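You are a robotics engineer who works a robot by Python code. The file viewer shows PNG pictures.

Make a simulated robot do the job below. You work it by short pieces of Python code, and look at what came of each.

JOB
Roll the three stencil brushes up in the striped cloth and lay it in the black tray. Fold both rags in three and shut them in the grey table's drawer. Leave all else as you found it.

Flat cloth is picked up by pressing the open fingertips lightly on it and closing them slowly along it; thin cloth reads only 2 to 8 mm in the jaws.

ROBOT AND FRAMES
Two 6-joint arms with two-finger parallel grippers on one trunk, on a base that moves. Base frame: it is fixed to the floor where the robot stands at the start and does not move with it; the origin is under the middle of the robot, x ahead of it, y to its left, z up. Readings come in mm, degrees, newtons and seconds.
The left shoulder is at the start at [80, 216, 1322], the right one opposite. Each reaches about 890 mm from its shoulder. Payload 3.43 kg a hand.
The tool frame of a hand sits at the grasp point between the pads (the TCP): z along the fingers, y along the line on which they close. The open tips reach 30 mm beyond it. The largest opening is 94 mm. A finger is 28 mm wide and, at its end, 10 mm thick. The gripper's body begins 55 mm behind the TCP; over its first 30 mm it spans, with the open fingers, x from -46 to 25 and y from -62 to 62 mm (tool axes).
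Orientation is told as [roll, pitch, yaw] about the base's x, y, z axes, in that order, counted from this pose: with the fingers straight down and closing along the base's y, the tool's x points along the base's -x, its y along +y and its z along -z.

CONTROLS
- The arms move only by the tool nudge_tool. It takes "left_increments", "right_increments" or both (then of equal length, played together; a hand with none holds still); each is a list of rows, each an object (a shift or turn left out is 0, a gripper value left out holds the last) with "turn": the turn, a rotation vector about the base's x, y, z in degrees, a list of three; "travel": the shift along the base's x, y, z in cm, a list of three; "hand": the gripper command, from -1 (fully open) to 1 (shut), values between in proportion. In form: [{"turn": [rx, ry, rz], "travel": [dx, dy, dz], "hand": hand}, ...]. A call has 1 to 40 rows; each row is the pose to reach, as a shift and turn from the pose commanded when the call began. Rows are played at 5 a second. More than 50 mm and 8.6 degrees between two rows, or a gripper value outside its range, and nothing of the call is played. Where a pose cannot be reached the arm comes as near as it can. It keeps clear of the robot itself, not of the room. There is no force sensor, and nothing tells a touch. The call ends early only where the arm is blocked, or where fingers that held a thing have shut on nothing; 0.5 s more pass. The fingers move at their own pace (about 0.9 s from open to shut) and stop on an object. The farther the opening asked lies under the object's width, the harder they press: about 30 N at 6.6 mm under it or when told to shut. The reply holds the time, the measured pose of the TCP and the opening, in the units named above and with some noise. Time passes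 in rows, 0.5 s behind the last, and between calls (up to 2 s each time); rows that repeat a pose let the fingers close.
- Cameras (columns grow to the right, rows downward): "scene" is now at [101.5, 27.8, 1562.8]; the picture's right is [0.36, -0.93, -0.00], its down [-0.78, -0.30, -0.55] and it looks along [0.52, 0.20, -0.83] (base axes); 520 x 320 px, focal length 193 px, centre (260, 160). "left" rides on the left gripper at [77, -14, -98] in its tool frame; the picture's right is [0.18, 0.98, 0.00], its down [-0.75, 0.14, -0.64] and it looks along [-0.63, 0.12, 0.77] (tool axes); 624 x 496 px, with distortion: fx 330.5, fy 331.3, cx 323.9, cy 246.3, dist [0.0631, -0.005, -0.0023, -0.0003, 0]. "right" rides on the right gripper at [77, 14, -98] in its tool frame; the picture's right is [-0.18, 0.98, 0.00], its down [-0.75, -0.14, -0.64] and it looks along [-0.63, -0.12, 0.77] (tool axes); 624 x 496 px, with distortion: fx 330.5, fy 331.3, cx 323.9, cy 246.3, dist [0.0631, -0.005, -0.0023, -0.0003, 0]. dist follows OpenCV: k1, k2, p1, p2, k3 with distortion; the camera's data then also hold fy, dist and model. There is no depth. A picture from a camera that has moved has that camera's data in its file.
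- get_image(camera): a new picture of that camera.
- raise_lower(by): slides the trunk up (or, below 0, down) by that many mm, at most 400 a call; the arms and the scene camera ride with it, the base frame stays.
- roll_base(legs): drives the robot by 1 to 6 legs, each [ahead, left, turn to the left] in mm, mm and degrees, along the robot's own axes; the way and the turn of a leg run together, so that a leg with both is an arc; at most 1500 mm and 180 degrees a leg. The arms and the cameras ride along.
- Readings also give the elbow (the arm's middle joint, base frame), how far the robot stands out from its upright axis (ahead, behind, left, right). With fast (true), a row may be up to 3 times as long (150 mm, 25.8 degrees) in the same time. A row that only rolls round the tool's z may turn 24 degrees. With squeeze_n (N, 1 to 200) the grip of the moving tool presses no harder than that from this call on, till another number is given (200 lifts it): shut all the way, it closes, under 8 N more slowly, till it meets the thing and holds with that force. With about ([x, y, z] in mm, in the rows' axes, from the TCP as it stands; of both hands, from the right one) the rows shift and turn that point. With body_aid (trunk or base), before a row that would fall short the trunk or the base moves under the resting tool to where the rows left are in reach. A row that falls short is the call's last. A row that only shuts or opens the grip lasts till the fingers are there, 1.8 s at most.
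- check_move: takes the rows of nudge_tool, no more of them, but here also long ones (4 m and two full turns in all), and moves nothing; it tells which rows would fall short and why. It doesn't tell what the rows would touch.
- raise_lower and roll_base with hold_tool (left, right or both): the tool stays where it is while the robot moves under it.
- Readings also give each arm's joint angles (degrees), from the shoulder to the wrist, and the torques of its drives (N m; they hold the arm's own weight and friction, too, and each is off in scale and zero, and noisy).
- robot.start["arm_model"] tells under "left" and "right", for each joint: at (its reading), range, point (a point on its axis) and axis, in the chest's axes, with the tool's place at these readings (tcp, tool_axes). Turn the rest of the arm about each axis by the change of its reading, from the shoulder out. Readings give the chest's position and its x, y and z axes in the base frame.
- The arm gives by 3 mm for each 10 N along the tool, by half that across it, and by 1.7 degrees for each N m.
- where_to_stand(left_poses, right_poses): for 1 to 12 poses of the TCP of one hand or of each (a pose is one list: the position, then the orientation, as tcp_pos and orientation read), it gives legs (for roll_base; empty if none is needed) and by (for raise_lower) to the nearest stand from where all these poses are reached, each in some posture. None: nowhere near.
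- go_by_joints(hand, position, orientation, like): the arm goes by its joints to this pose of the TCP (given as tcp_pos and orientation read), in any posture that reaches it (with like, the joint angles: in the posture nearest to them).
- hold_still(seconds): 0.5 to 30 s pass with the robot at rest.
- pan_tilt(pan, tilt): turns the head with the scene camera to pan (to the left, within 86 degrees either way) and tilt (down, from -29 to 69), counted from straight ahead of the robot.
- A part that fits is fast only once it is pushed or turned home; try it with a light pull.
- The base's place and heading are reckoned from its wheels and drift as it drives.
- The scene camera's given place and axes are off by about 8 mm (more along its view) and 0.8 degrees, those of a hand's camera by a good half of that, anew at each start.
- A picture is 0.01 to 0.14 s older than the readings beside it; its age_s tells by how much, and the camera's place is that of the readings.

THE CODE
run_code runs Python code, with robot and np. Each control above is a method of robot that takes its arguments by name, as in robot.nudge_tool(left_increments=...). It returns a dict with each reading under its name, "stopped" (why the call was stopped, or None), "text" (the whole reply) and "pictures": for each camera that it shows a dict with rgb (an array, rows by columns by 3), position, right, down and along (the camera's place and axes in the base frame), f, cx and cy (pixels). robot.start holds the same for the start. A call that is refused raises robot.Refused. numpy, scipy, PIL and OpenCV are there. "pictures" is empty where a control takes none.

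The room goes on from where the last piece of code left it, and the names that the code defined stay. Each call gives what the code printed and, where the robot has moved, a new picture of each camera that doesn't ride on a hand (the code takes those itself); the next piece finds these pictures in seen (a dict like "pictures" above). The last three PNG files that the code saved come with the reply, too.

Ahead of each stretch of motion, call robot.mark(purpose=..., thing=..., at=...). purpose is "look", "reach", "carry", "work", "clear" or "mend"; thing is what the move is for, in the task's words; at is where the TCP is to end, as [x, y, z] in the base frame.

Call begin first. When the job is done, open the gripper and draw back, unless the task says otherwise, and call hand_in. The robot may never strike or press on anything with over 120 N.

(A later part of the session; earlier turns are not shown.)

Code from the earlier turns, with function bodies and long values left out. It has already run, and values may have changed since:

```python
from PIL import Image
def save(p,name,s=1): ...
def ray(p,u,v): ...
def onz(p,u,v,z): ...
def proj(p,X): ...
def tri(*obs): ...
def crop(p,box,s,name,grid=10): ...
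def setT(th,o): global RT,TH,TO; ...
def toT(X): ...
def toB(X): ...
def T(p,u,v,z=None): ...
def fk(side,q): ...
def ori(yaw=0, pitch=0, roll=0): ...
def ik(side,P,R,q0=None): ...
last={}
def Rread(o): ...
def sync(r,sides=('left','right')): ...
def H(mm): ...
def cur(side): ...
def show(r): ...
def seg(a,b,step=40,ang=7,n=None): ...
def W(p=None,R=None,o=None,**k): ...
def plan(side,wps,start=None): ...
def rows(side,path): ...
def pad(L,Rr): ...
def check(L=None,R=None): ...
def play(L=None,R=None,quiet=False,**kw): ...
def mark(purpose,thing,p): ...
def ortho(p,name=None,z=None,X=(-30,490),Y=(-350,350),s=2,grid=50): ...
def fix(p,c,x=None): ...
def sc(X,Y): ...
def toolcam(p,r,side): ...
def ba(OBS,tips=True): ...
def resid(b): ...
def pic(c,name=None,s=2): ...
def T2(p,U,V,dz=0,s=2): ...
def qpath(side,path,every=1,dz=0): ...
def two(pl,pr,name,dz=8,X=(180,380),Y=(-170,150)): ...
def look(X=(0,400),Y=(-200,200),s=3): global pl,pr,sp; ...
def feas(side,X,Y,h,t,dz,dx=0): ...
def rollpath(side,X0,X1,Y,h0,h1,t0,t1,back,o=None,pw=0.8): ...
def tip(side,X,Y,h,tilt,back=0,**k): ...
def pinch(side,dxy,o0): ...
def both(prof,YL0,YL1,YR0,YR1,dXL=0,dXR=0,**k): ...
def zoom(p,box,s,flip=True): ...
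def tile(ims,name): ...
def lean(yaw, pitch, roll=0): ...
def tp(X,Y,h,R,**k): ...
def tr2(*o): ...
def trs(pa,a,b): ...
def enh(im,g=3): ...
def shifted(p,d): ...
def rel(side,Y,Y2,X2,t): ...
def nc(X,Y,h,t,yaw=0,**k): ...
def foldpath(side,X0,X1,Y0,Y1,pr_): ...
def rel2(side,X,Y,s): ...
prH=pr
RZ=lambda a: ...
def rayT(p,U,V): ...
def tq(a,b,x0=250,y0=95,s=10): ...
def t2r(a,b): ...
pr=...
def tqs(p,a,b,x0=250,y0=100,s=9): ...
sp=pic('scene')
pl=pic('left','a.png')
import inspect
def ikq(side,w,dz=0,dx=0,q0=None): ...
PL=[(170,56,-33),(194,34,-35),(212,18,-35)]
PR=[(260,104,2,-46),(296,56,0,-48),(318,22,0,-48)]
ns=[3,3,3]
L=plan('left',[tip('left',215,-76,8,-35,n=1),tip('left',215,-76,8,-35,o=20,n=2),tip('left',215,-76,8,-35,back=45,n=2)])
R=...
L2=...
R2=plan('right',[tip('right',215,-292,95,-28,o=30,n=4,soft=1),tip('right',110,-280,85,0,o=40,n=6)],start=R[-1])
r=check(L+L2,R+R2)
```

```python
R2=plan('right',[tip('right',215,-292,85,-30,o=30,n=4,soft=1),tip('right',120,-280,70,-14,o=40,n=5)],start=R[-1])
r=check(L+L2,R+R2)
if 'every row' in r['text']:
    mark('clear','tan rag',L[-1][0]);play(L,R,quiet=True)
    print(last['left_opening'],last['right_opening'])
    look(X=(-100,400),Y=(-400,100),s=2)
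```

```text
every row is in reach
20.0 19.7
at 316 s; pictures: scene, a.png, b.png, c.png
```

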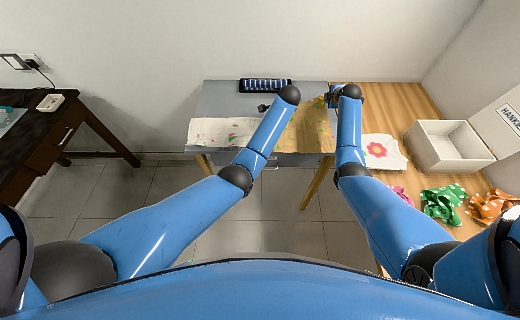

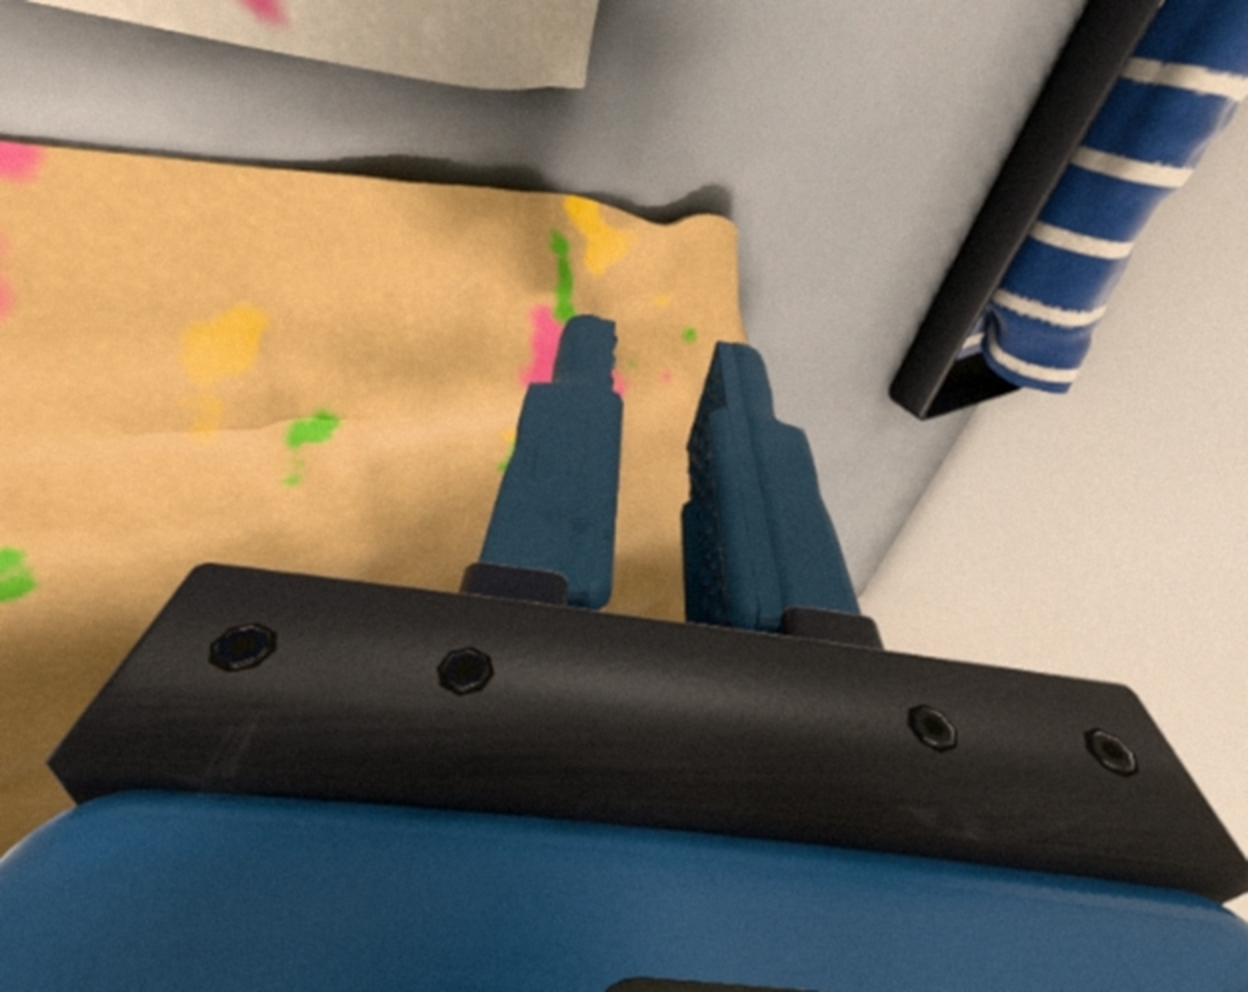

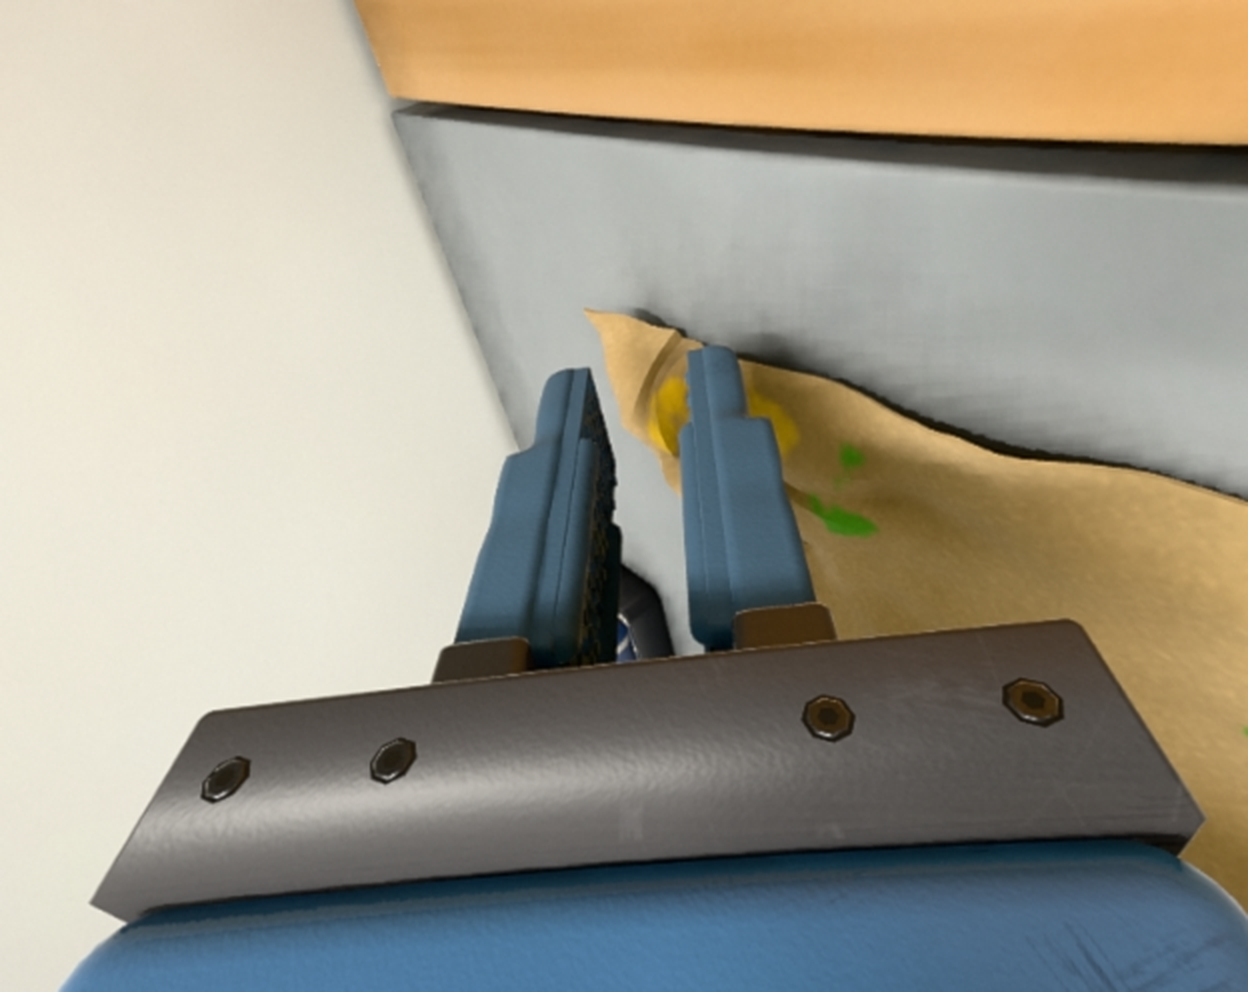

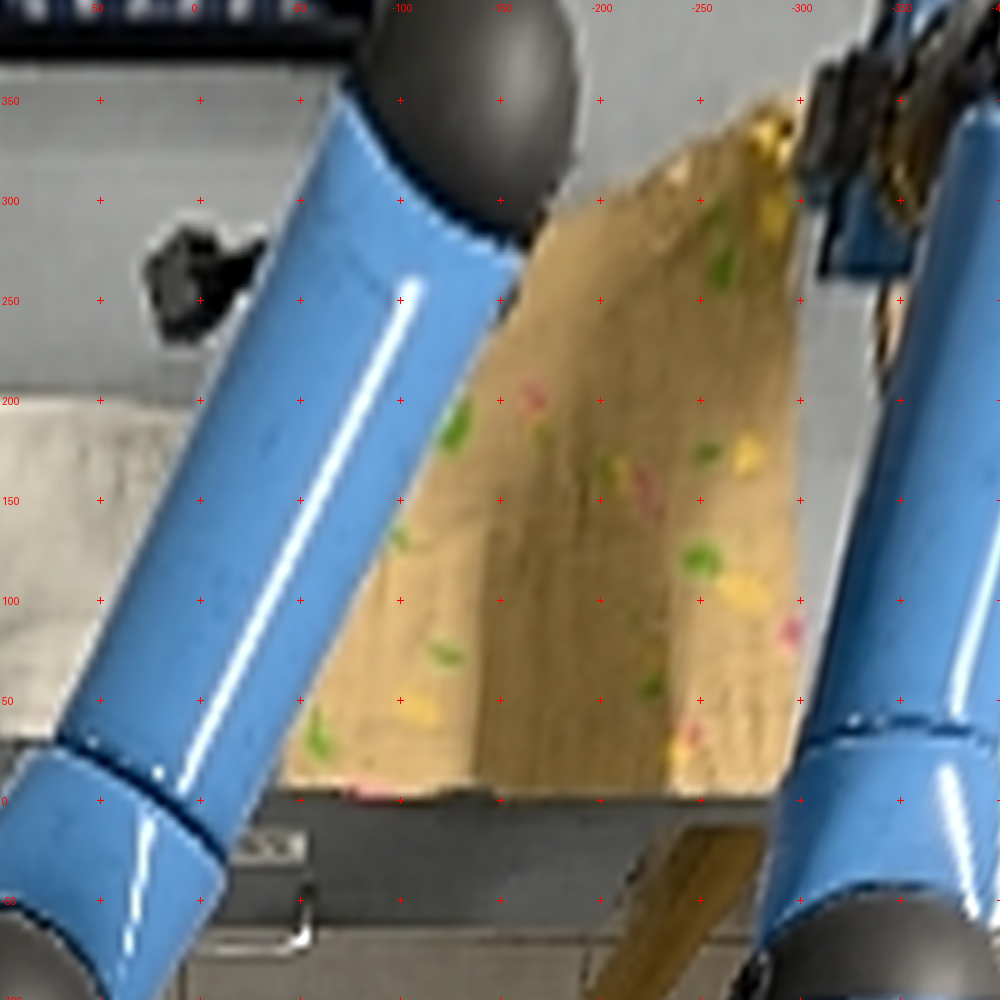

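```python
plT0,prT0=pl,pr
mark('reach','drawer',L2[-1][0]);play(L2,R2)
look(X=(-150,400),Y=(-400,350),s=1.5)
```

```text
l [-94.   -4.1 792.7] rpy [ 45.    0.  -90.1] open 34.8 q [-46, -3, 0, 118, -31, -81, -49]
r [ 112.8 -279.4  898.7] rpy [-14.2   0.2  89.9] open 39.7 q [8, 38, 0, 88, 2, -112, -97]
t 318.2 chest [-542.5   12.3 1202. ] stopped None
at 318 s; pictures: scene, a.png, b.png, c.png
```

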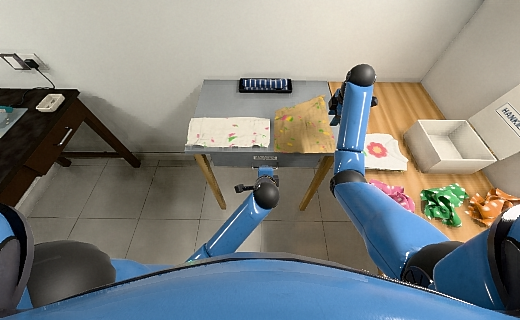

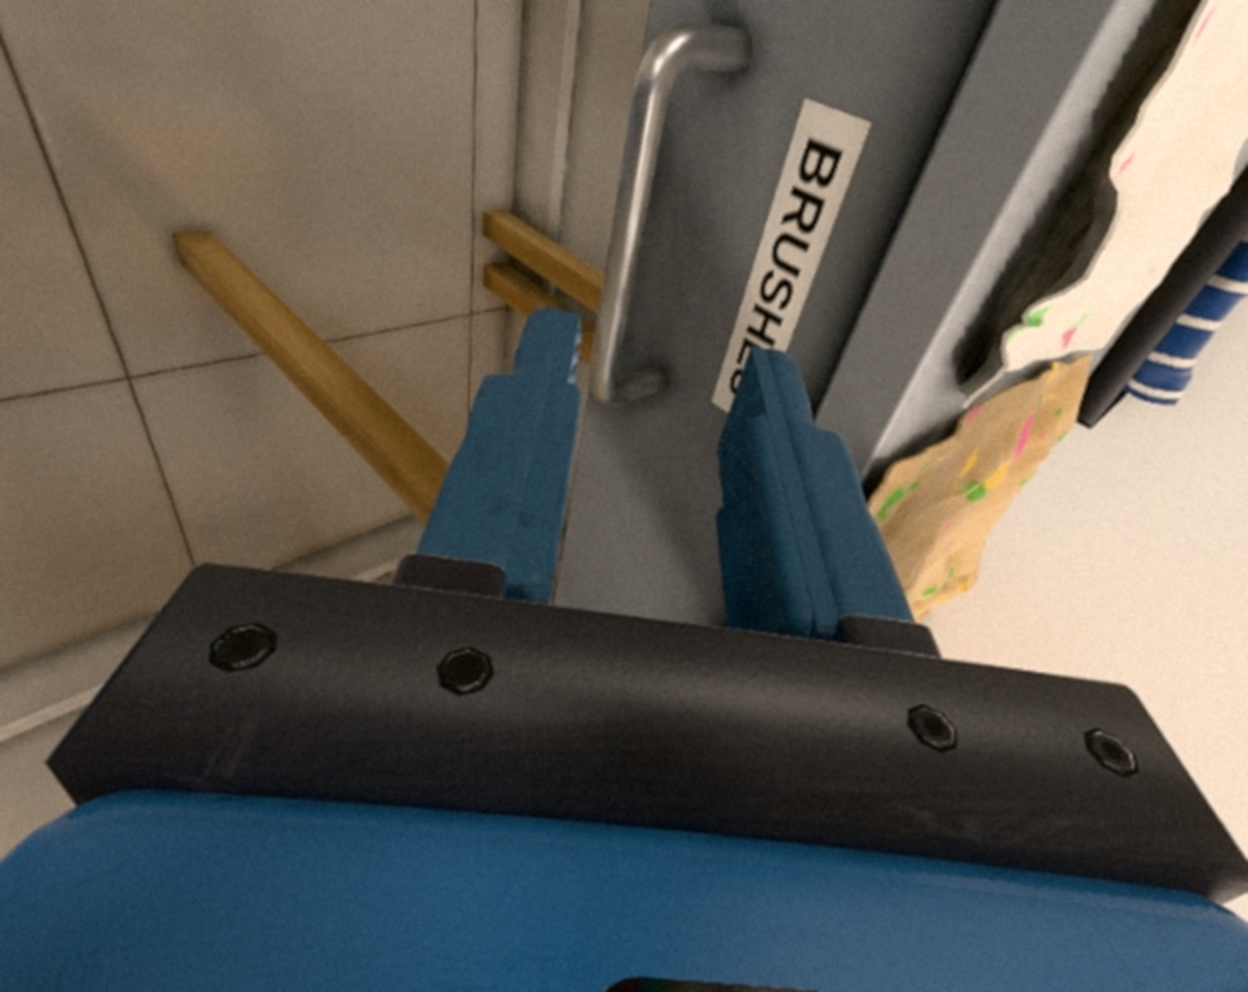

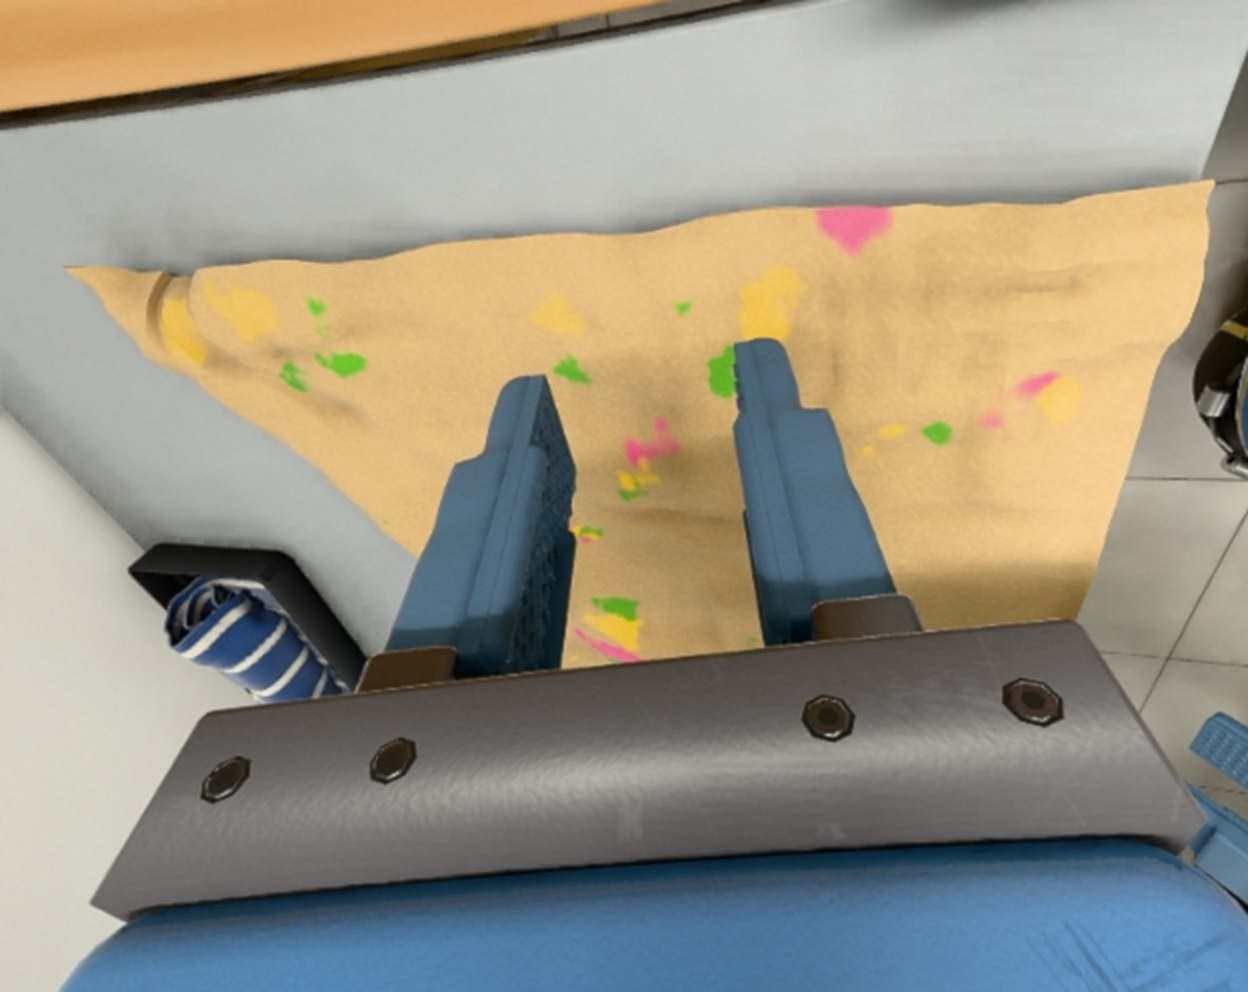

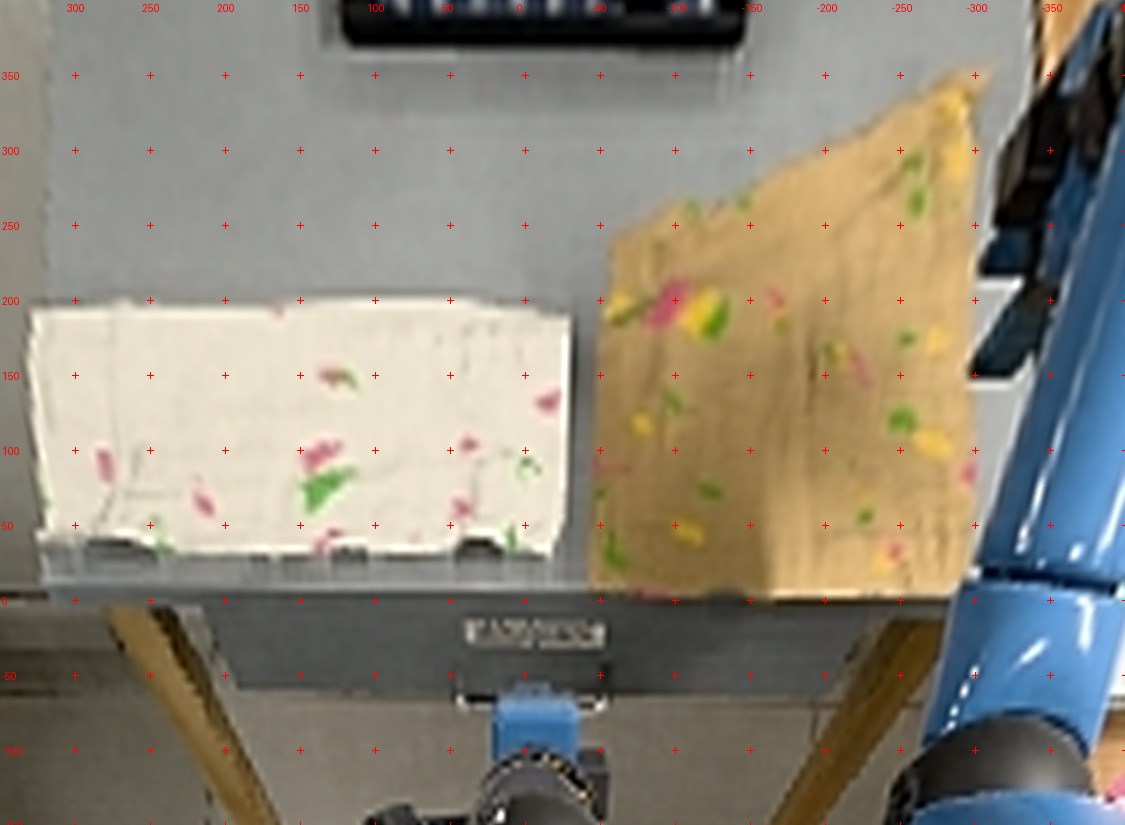

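```python
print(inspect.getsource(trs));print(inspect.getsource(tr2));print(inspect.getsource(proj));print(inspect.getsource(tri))
plD,prD,spD=pl,pr,sp
for (U,V),(X,Y) in (((660,58),(-71,42)),((604,392),(-71,-52)),((805,99),(-28,40)),((869,122),(-12,40)),((712,402),(-28,-53))):
    uv=proj(sp,toB([X,Y,800]));print(uv,trs(pl,(U,V),uv[:2]))
for U,V in ((65,267),(1213,180),(1160,360),(1080,620)): print(T2(pr,U,V,2))
save(prH,'a.png',2)
ortho(pr,'b.png',X=(-30,400),Y=(-350,-50),s=2.5)
Image.fromarray(sp['rgb'][130:200,200:330]).resize((1040,560),Image.BICUBIC).save('c.png')
```

```text
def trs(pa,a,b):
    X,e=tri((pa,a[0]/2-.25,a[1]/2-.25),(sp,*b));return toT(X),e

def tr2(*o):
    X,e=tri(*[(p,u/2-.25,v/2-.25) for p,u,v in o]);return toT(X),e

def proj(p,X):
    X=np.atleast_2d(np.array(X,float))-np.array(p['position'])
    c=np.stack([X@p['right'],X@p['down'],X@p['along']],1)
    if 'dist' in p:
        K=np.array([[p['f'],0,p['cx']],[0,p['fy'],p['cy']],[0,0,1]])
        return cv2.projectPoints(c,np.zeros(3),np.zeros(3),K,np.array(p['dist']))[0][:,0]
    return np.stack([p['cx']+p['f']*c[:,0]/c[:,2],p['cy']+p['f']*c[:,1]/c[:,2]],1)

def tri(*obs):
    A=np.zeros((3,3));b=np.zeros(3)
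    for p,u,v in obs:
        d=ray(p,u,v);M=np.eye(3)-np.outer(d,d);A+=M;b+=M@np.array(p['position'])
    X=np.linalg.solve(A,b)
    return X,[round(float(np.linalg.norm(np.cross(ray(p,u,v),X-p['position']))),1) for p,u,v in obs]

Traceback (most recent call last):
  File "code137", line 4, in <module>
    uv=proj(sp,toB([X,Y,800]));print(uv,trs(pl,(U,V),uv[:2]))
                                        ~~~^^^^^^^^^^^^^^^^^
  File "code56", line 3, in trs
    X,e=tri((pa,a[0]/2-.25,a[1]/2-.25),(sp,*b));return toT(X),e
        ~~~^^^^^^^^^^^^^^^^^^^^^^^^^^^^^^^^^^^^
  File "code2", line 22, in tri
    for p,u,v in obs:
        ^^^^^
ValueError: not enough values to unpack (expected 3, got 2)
at 318 s; pictures: none, as the robot has not moved
```

```python
for (U,V),(X,Y) in (((660,58),(-71,42)),((604,392),(-71,-52)),((805,99),(-28,40)),((869,122),(-12,40)),((712,402),(-28,-53))):
    uv=proj(sp,toB([X,Y,800]))[0];print(uv,trs(pl,(U,V),uv))
for U,V in ((65,267),(1213,180),(1160,360),(1080,620)): print(T2(pr,U,V,2))
save(prH,'a.png',2)
ortho(pr,'b.png',X=(-30,400),Y=(-350,-50),s=2.5)
Image.fromarray(sp['rgb'][130:200,200:330]).resize((1040,560),Image.BICUBIC).save('c.png')
```

```text
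[252.4 168.1] (array([-19. ,  44.8, 707.1]), [1.6, 1.6])
[276.9 168.2] (array([-15.7, -61.7, 703. ]), [0.0, 0.0])
[253.1 158.7] (array([ 15. ,  41.9, 731.8]), [1.1, 1.1])
[253.2 155.3] (array([ 20.6,  41.1, 750.1]), [1.1, 1.1])
[276.6 158.7] (array([ 16.5, -60.3, 729.8]), [0.2, 0.2])
[ 360.1 -300.7  802. ]
[   3.3 -293.6  802. ]
[   0.7 -248.6  802. ]
[  -2.8 -140.1  802. ]
at 318 s; pictures: a.png, b.png, c.png
```

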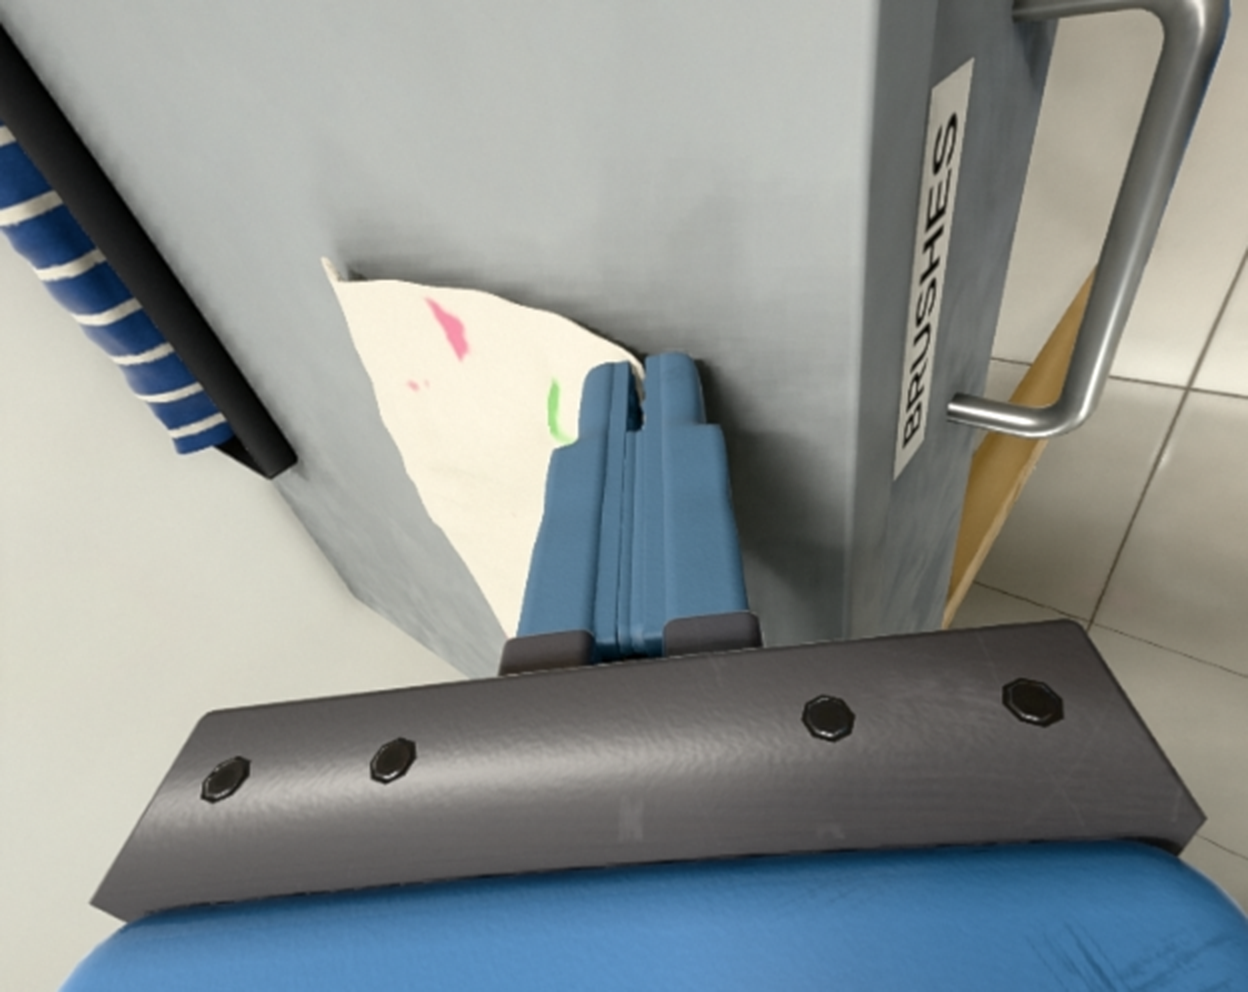

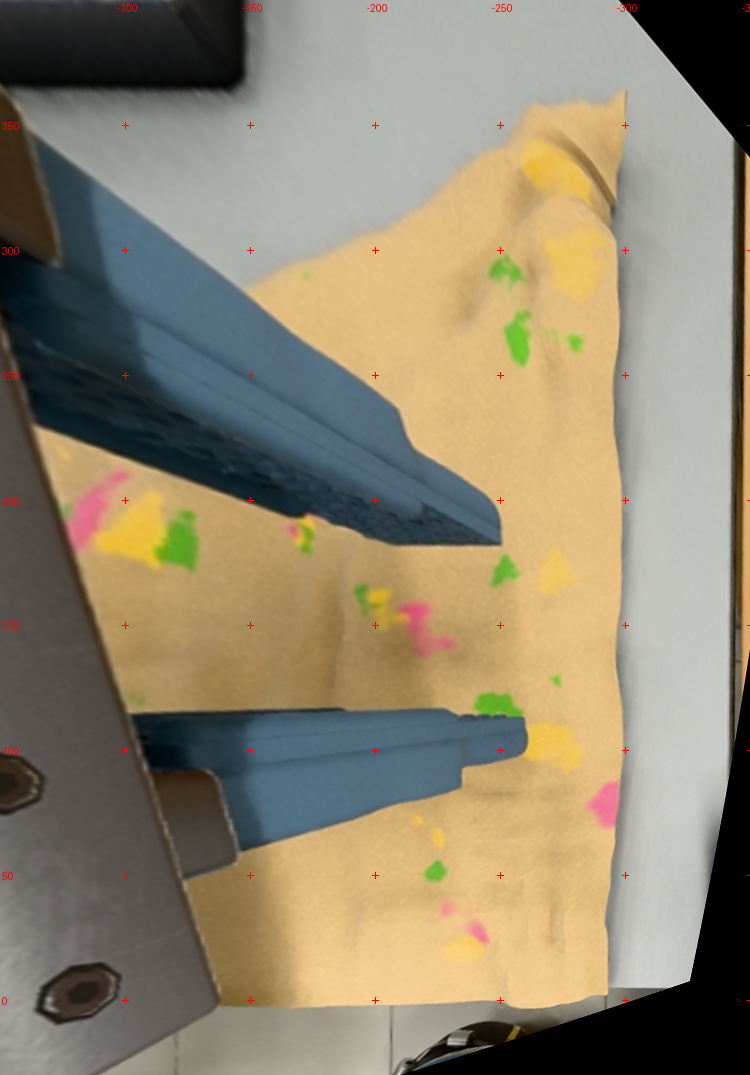

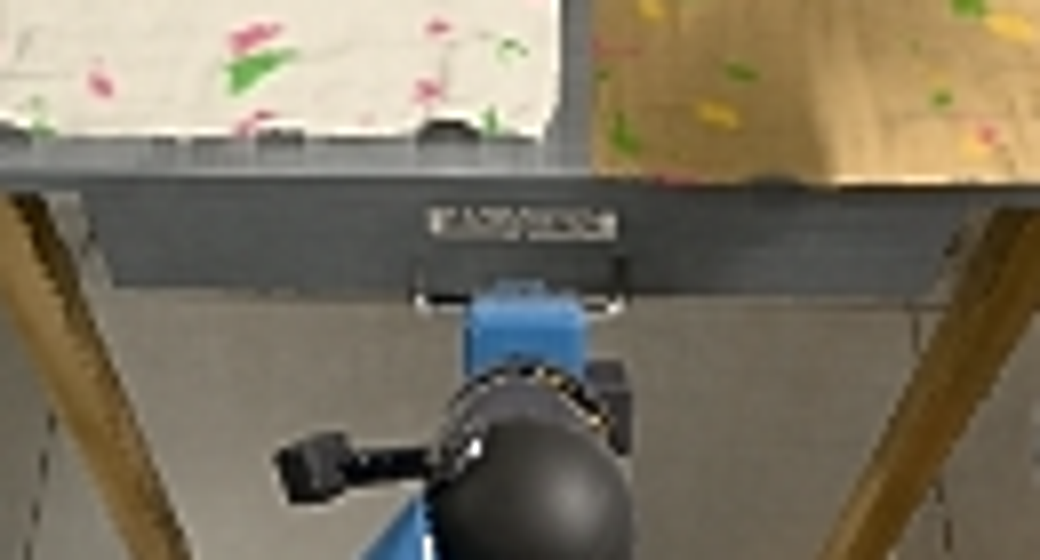

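```python
for a,b in (((660,58),(1066,418)),((604,392),(1193,12)),((742,48),(950,407)),((805,99),(922,443)),((869,122),(893,478)),((712,402),(974,58))):
    print(tr2((pl,*a),(prH,*b)))
def onX(p,U,V,X):
    d=RT.T@ray(p,U/2-.25,V/2-.25);c=toT(p['position']);return c+d*(X-c[0])/d[0]
for U,V in ((650,20),(600,280),(997,5),(815,415)): print('front',onX(pl,U,V,18))
for U,V in ((1110,10),(870,460)): print('top edge',onX(pl,U,V,8))
print(toT(pl['position']))
```

```text
(array([-17.3,  42.6, 704.1]), [0.5, 0.5])
(array([-19.5, -57.5, 707.4]), [0.8, 0.8])
(array([ 15.3,  46.5, 704.8]), [0.6, 0.6])
(array([ 13.6,  41.1, 732.4]), [0.1, 0.1])
(array([ 14.6,  40.7, 752.5]), [0.4, 0.4])
(array([ 13. , -58.1, 731.9]), [0.1, 0.1])
front [ 18.   45.3 664.4]
front [ 18.  -42.9 658.6]
front [ 18.   68.4 771.1]
front [ 18.  -42.5 770. ]
top edge [  8.   71.3 796.9]
top edge [  8.  -39.8 796.6]
[-172.2   69.6  849.8]
at 318 s; pictures: none, as the robot has not moved
```

```python
def bar(X,t,back=0,Y=-7,z=705.5,**k):
    R=ori(-90,t);return W(np.array([X,Y,z])-R[:,2]*(16+back),R,**k)
G=plan('left',[bar(-18.5,-45,back=35,o=28,n=2),bar(-18.5,-45,n=3),bar(-18.5,-45,o=0,n=1)])
P=plan('left',[bar(-40,-45,n=2),bar(-200,-20,n=8),bar(-290,-5,n=6)],start=G[-1])
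r=check(G+P)
for X,t in ((-18,-45),(-120,-45),(-120,-32),(-200,-45),(-200,-30),(-200,-20),(-290,-20),(-290,-5)): print(X,t,ikq('left',bar(X,t)))
```

```text
every row is in reach
-18 -45 ([-39, 3, 0, 98, -29, -66, -47], np.float64(0.0))
-120 -45 ([-52, -9, 0, 110, -35, -73, -36], np.float64(0.0))
-120 -32 ([-46, -4, 0, 111, -23, -84, -46], np.float64(0.0))
-200 -45 ([-66, -16, 0, 116, -41, -81, -25], np.float64(0.0))
-200 -30 ([-57, -11, 0, 118, -25, -90, -37], np.float64(0.0))
-200 -20 ([-51, -7, 0, 118, -16, -97, -42], np.float64(0.0))
-290 -20 ([-68, -15, 0, 124, -19, -101, -27], np.float64(0.0))
-290 -5 ([-57, -10, 0, 123, -4, -110, -35], np.float64(0.0))
at 318 s; pictures: scene
```

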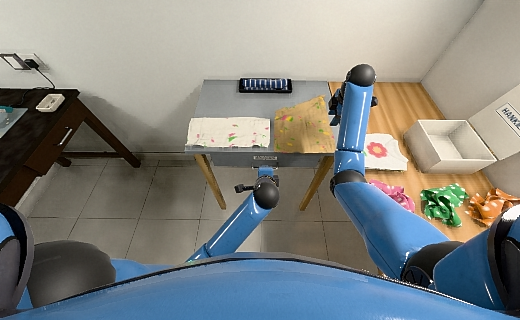

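```python
mark('reach','drawer handle',G[-1][0]);play(G,squeeze_n=35)
pl=pic('left','a.png')
```

```text
l [-30.1  -6.4 716.6] rpy [ 45.   -0.1 -90. ] open 9.7 q [-39, 2, 0, 98, -29, -66, -47]
r [ 112.6 -279.5  898.8] rpy [-14.2   0.2  89.9] open 39.7 q [8, 38, 0, 89, 2, -112, -97]
t 320.4 chest [-542.6   12.2 1202. ] stopped None
at 320 s; pictures: scene, a.png
```

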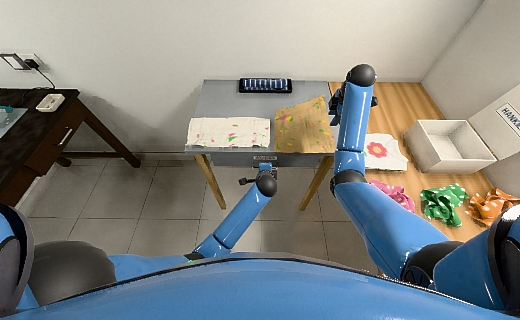

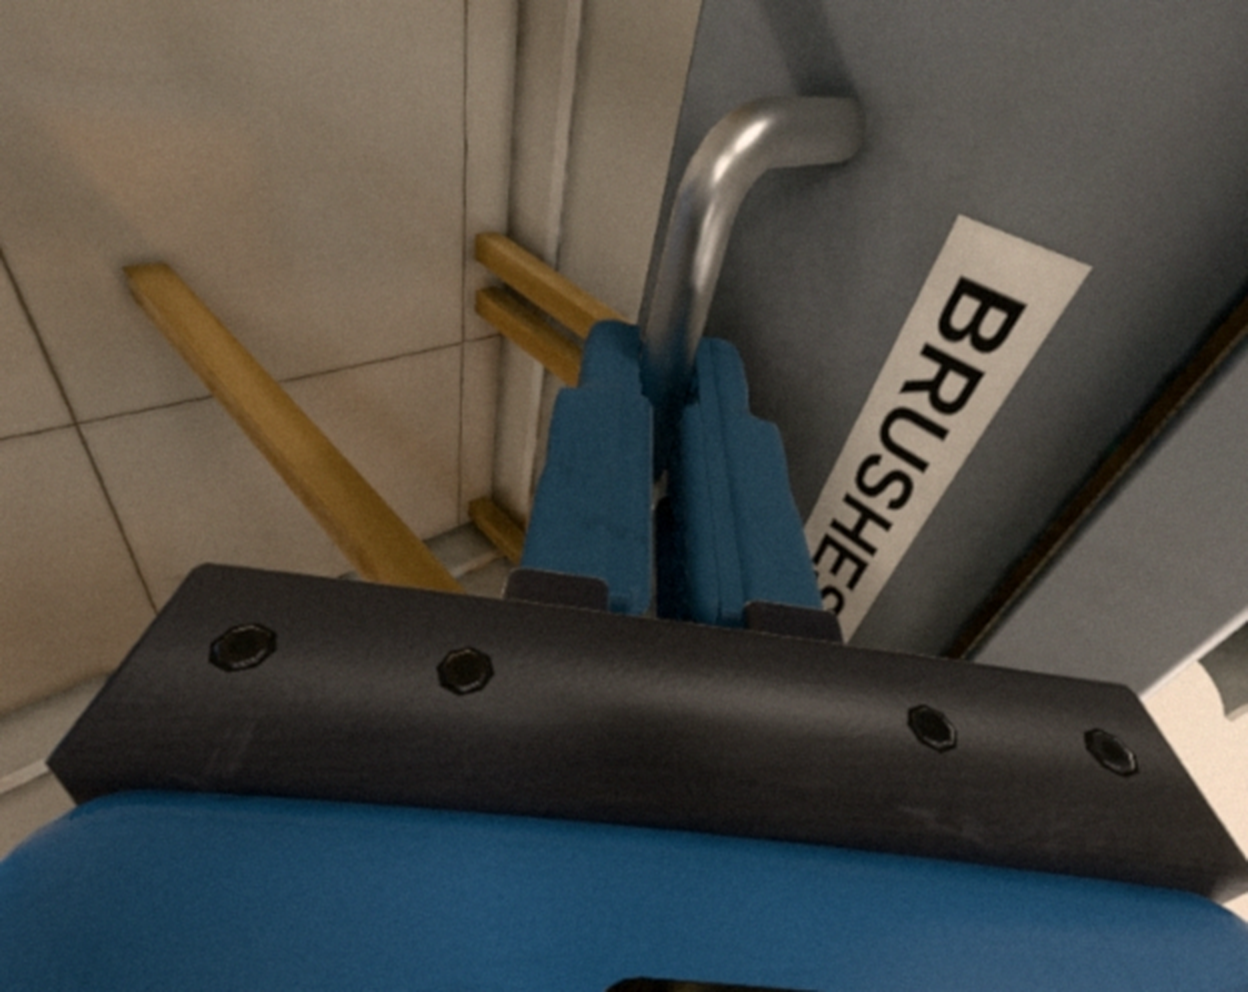

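```python
P=plan('left',[bar(-40,-45,n=3),bar(-200,-28,n=8)])
mark('work','drawer',P[-1][0]);r=play(P);print(r['left_joint torques'])
pl=pic('left','a.png');pr=pic('right','b.png');sp=pic('scene')
Image.fromarray(sp['rgb'][100:260,160:370]).resize((1260,960),Image.BICUBIC).save('c.png')
```

```text
l [-204.5   -5.4  720. ] rpy [ 29.   -0.2 -89.8] open 9.7 q [-56, -11, 0, 118, -24, -90, -38]
r [ 113.3 -278.7  898.5] rpy [-14.2   0.2  89.9] open 39.7 q [8, 38, 0, 89, 2, -112, -97]
t 322.9 chest [-541.9   13.1 1202. ] stopped None
[-3.25, 2.42, 0.3, 6.67, 2.02, -0.54, -0.27]
at 323 s; pictures: scene, a.png, b.png, c.png
```

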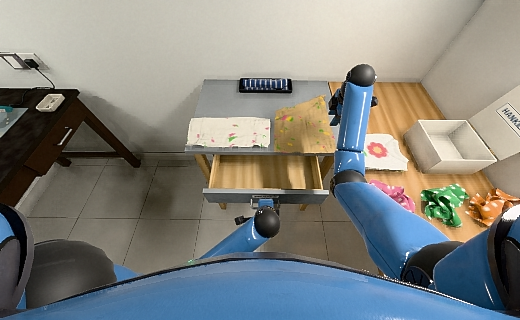

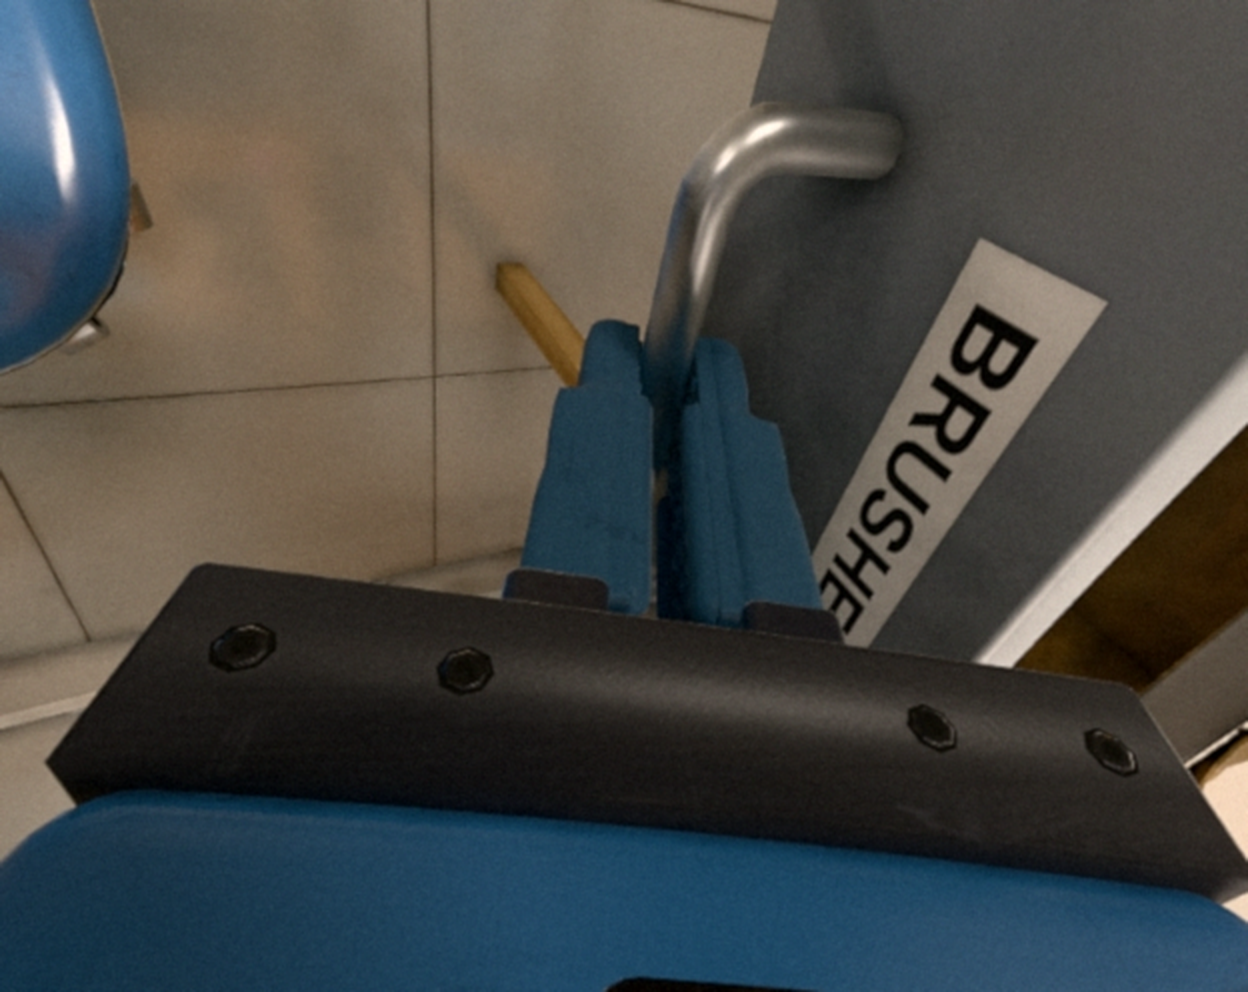

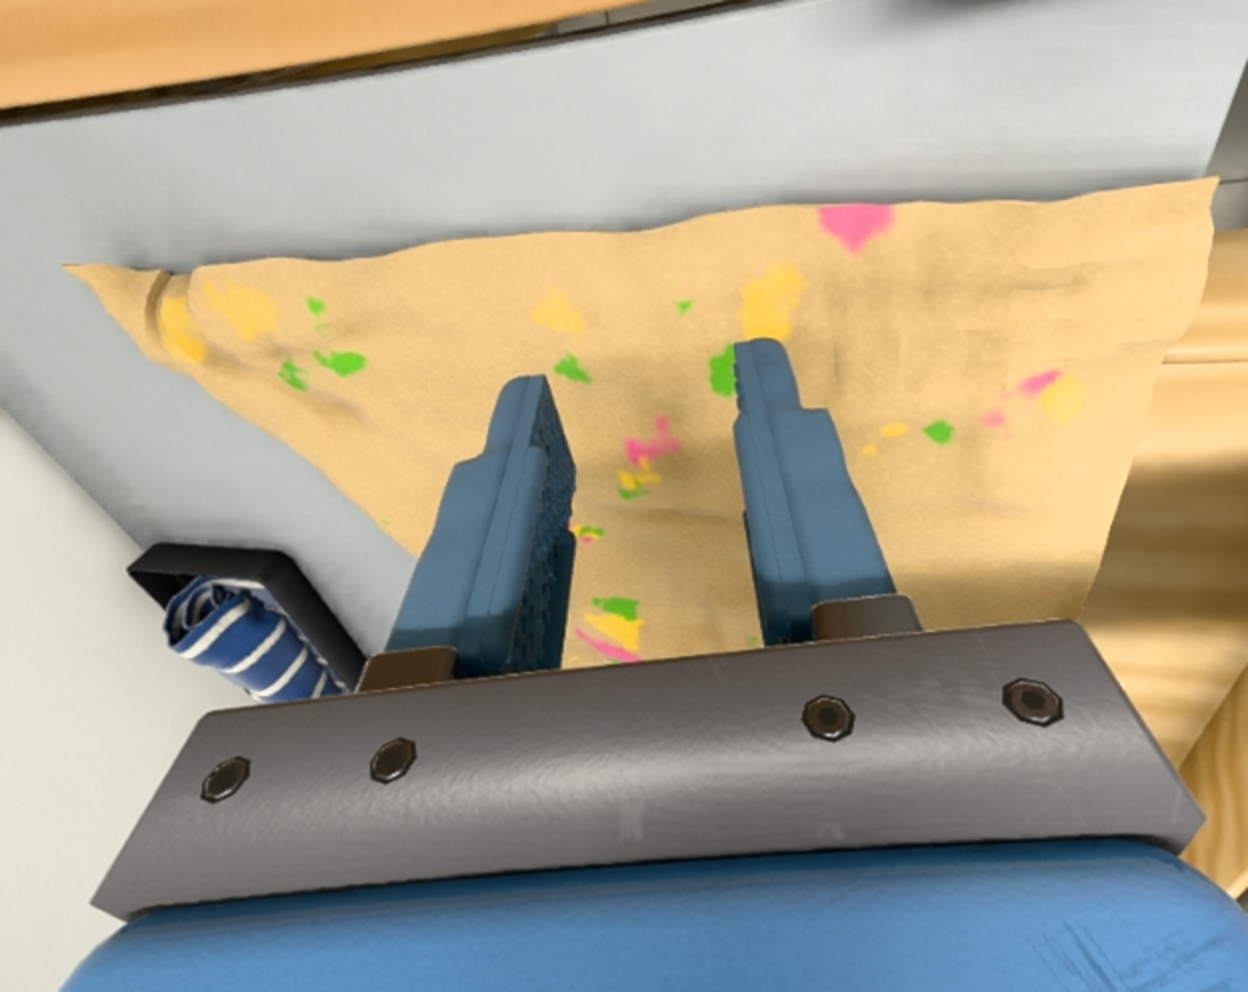

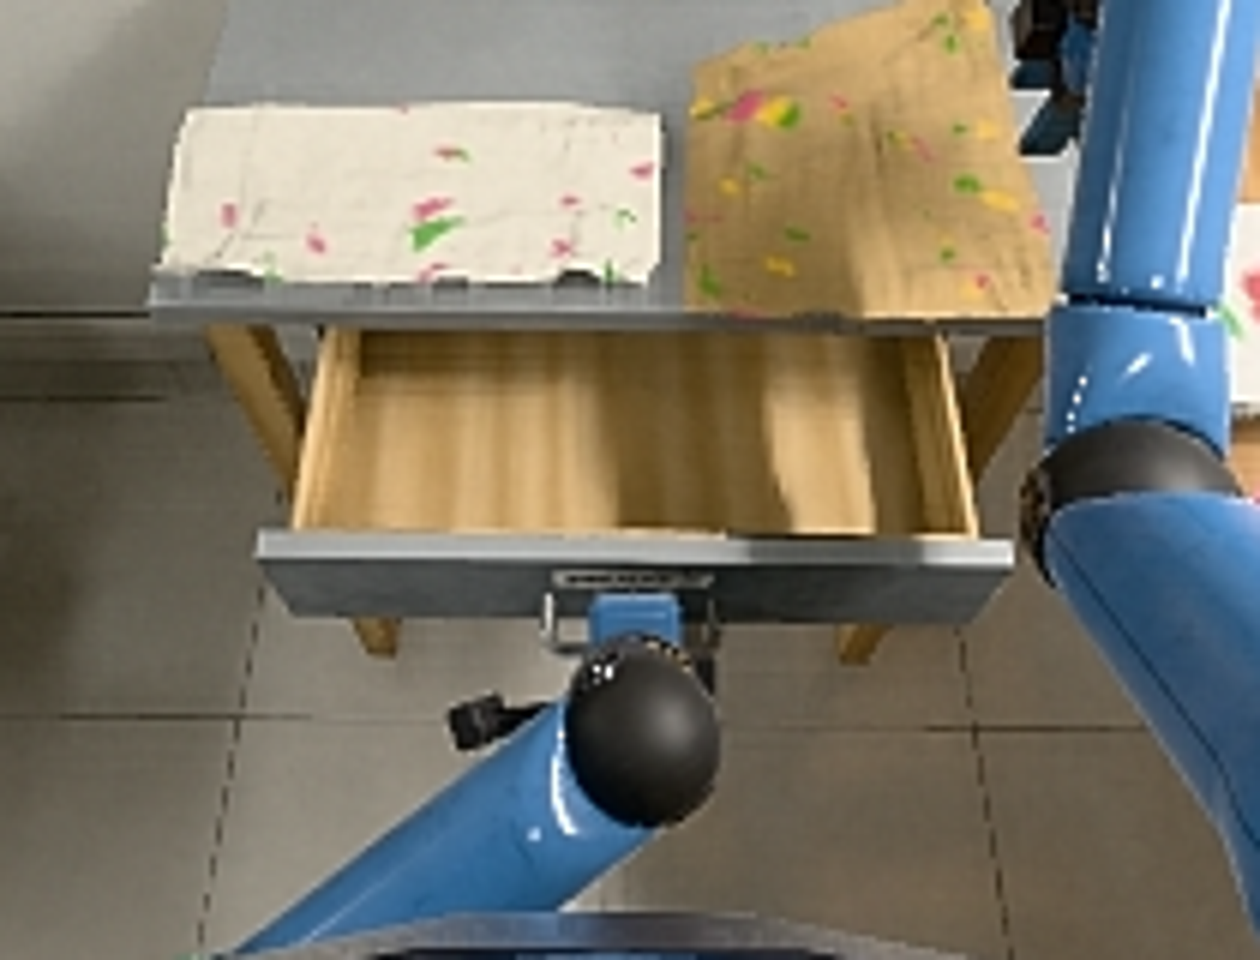

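```python
print(cur('left')[0], toT(sp['position']))
ortho(sp,'a.png',z=768,X=(-250,100),Y=(-260,260),s=2.4)
ortho(sp,'b.png',z=675,X=(-200,150),Y=(-260,260),s=2.4)
im=sp['rgb'][148:196,200:330].astype(float);im=np.clip((im/255)**0.7*255,0,255).astype('u1')
Image.fromarray(im).resize((1300,480),Image.BICUBIC).save('c.png')
```

```text
[-207.5   -7.   719.6] [-437.6   13.7 1444.5]
at 323 s; pictures: a.png, b.png, c.png
```

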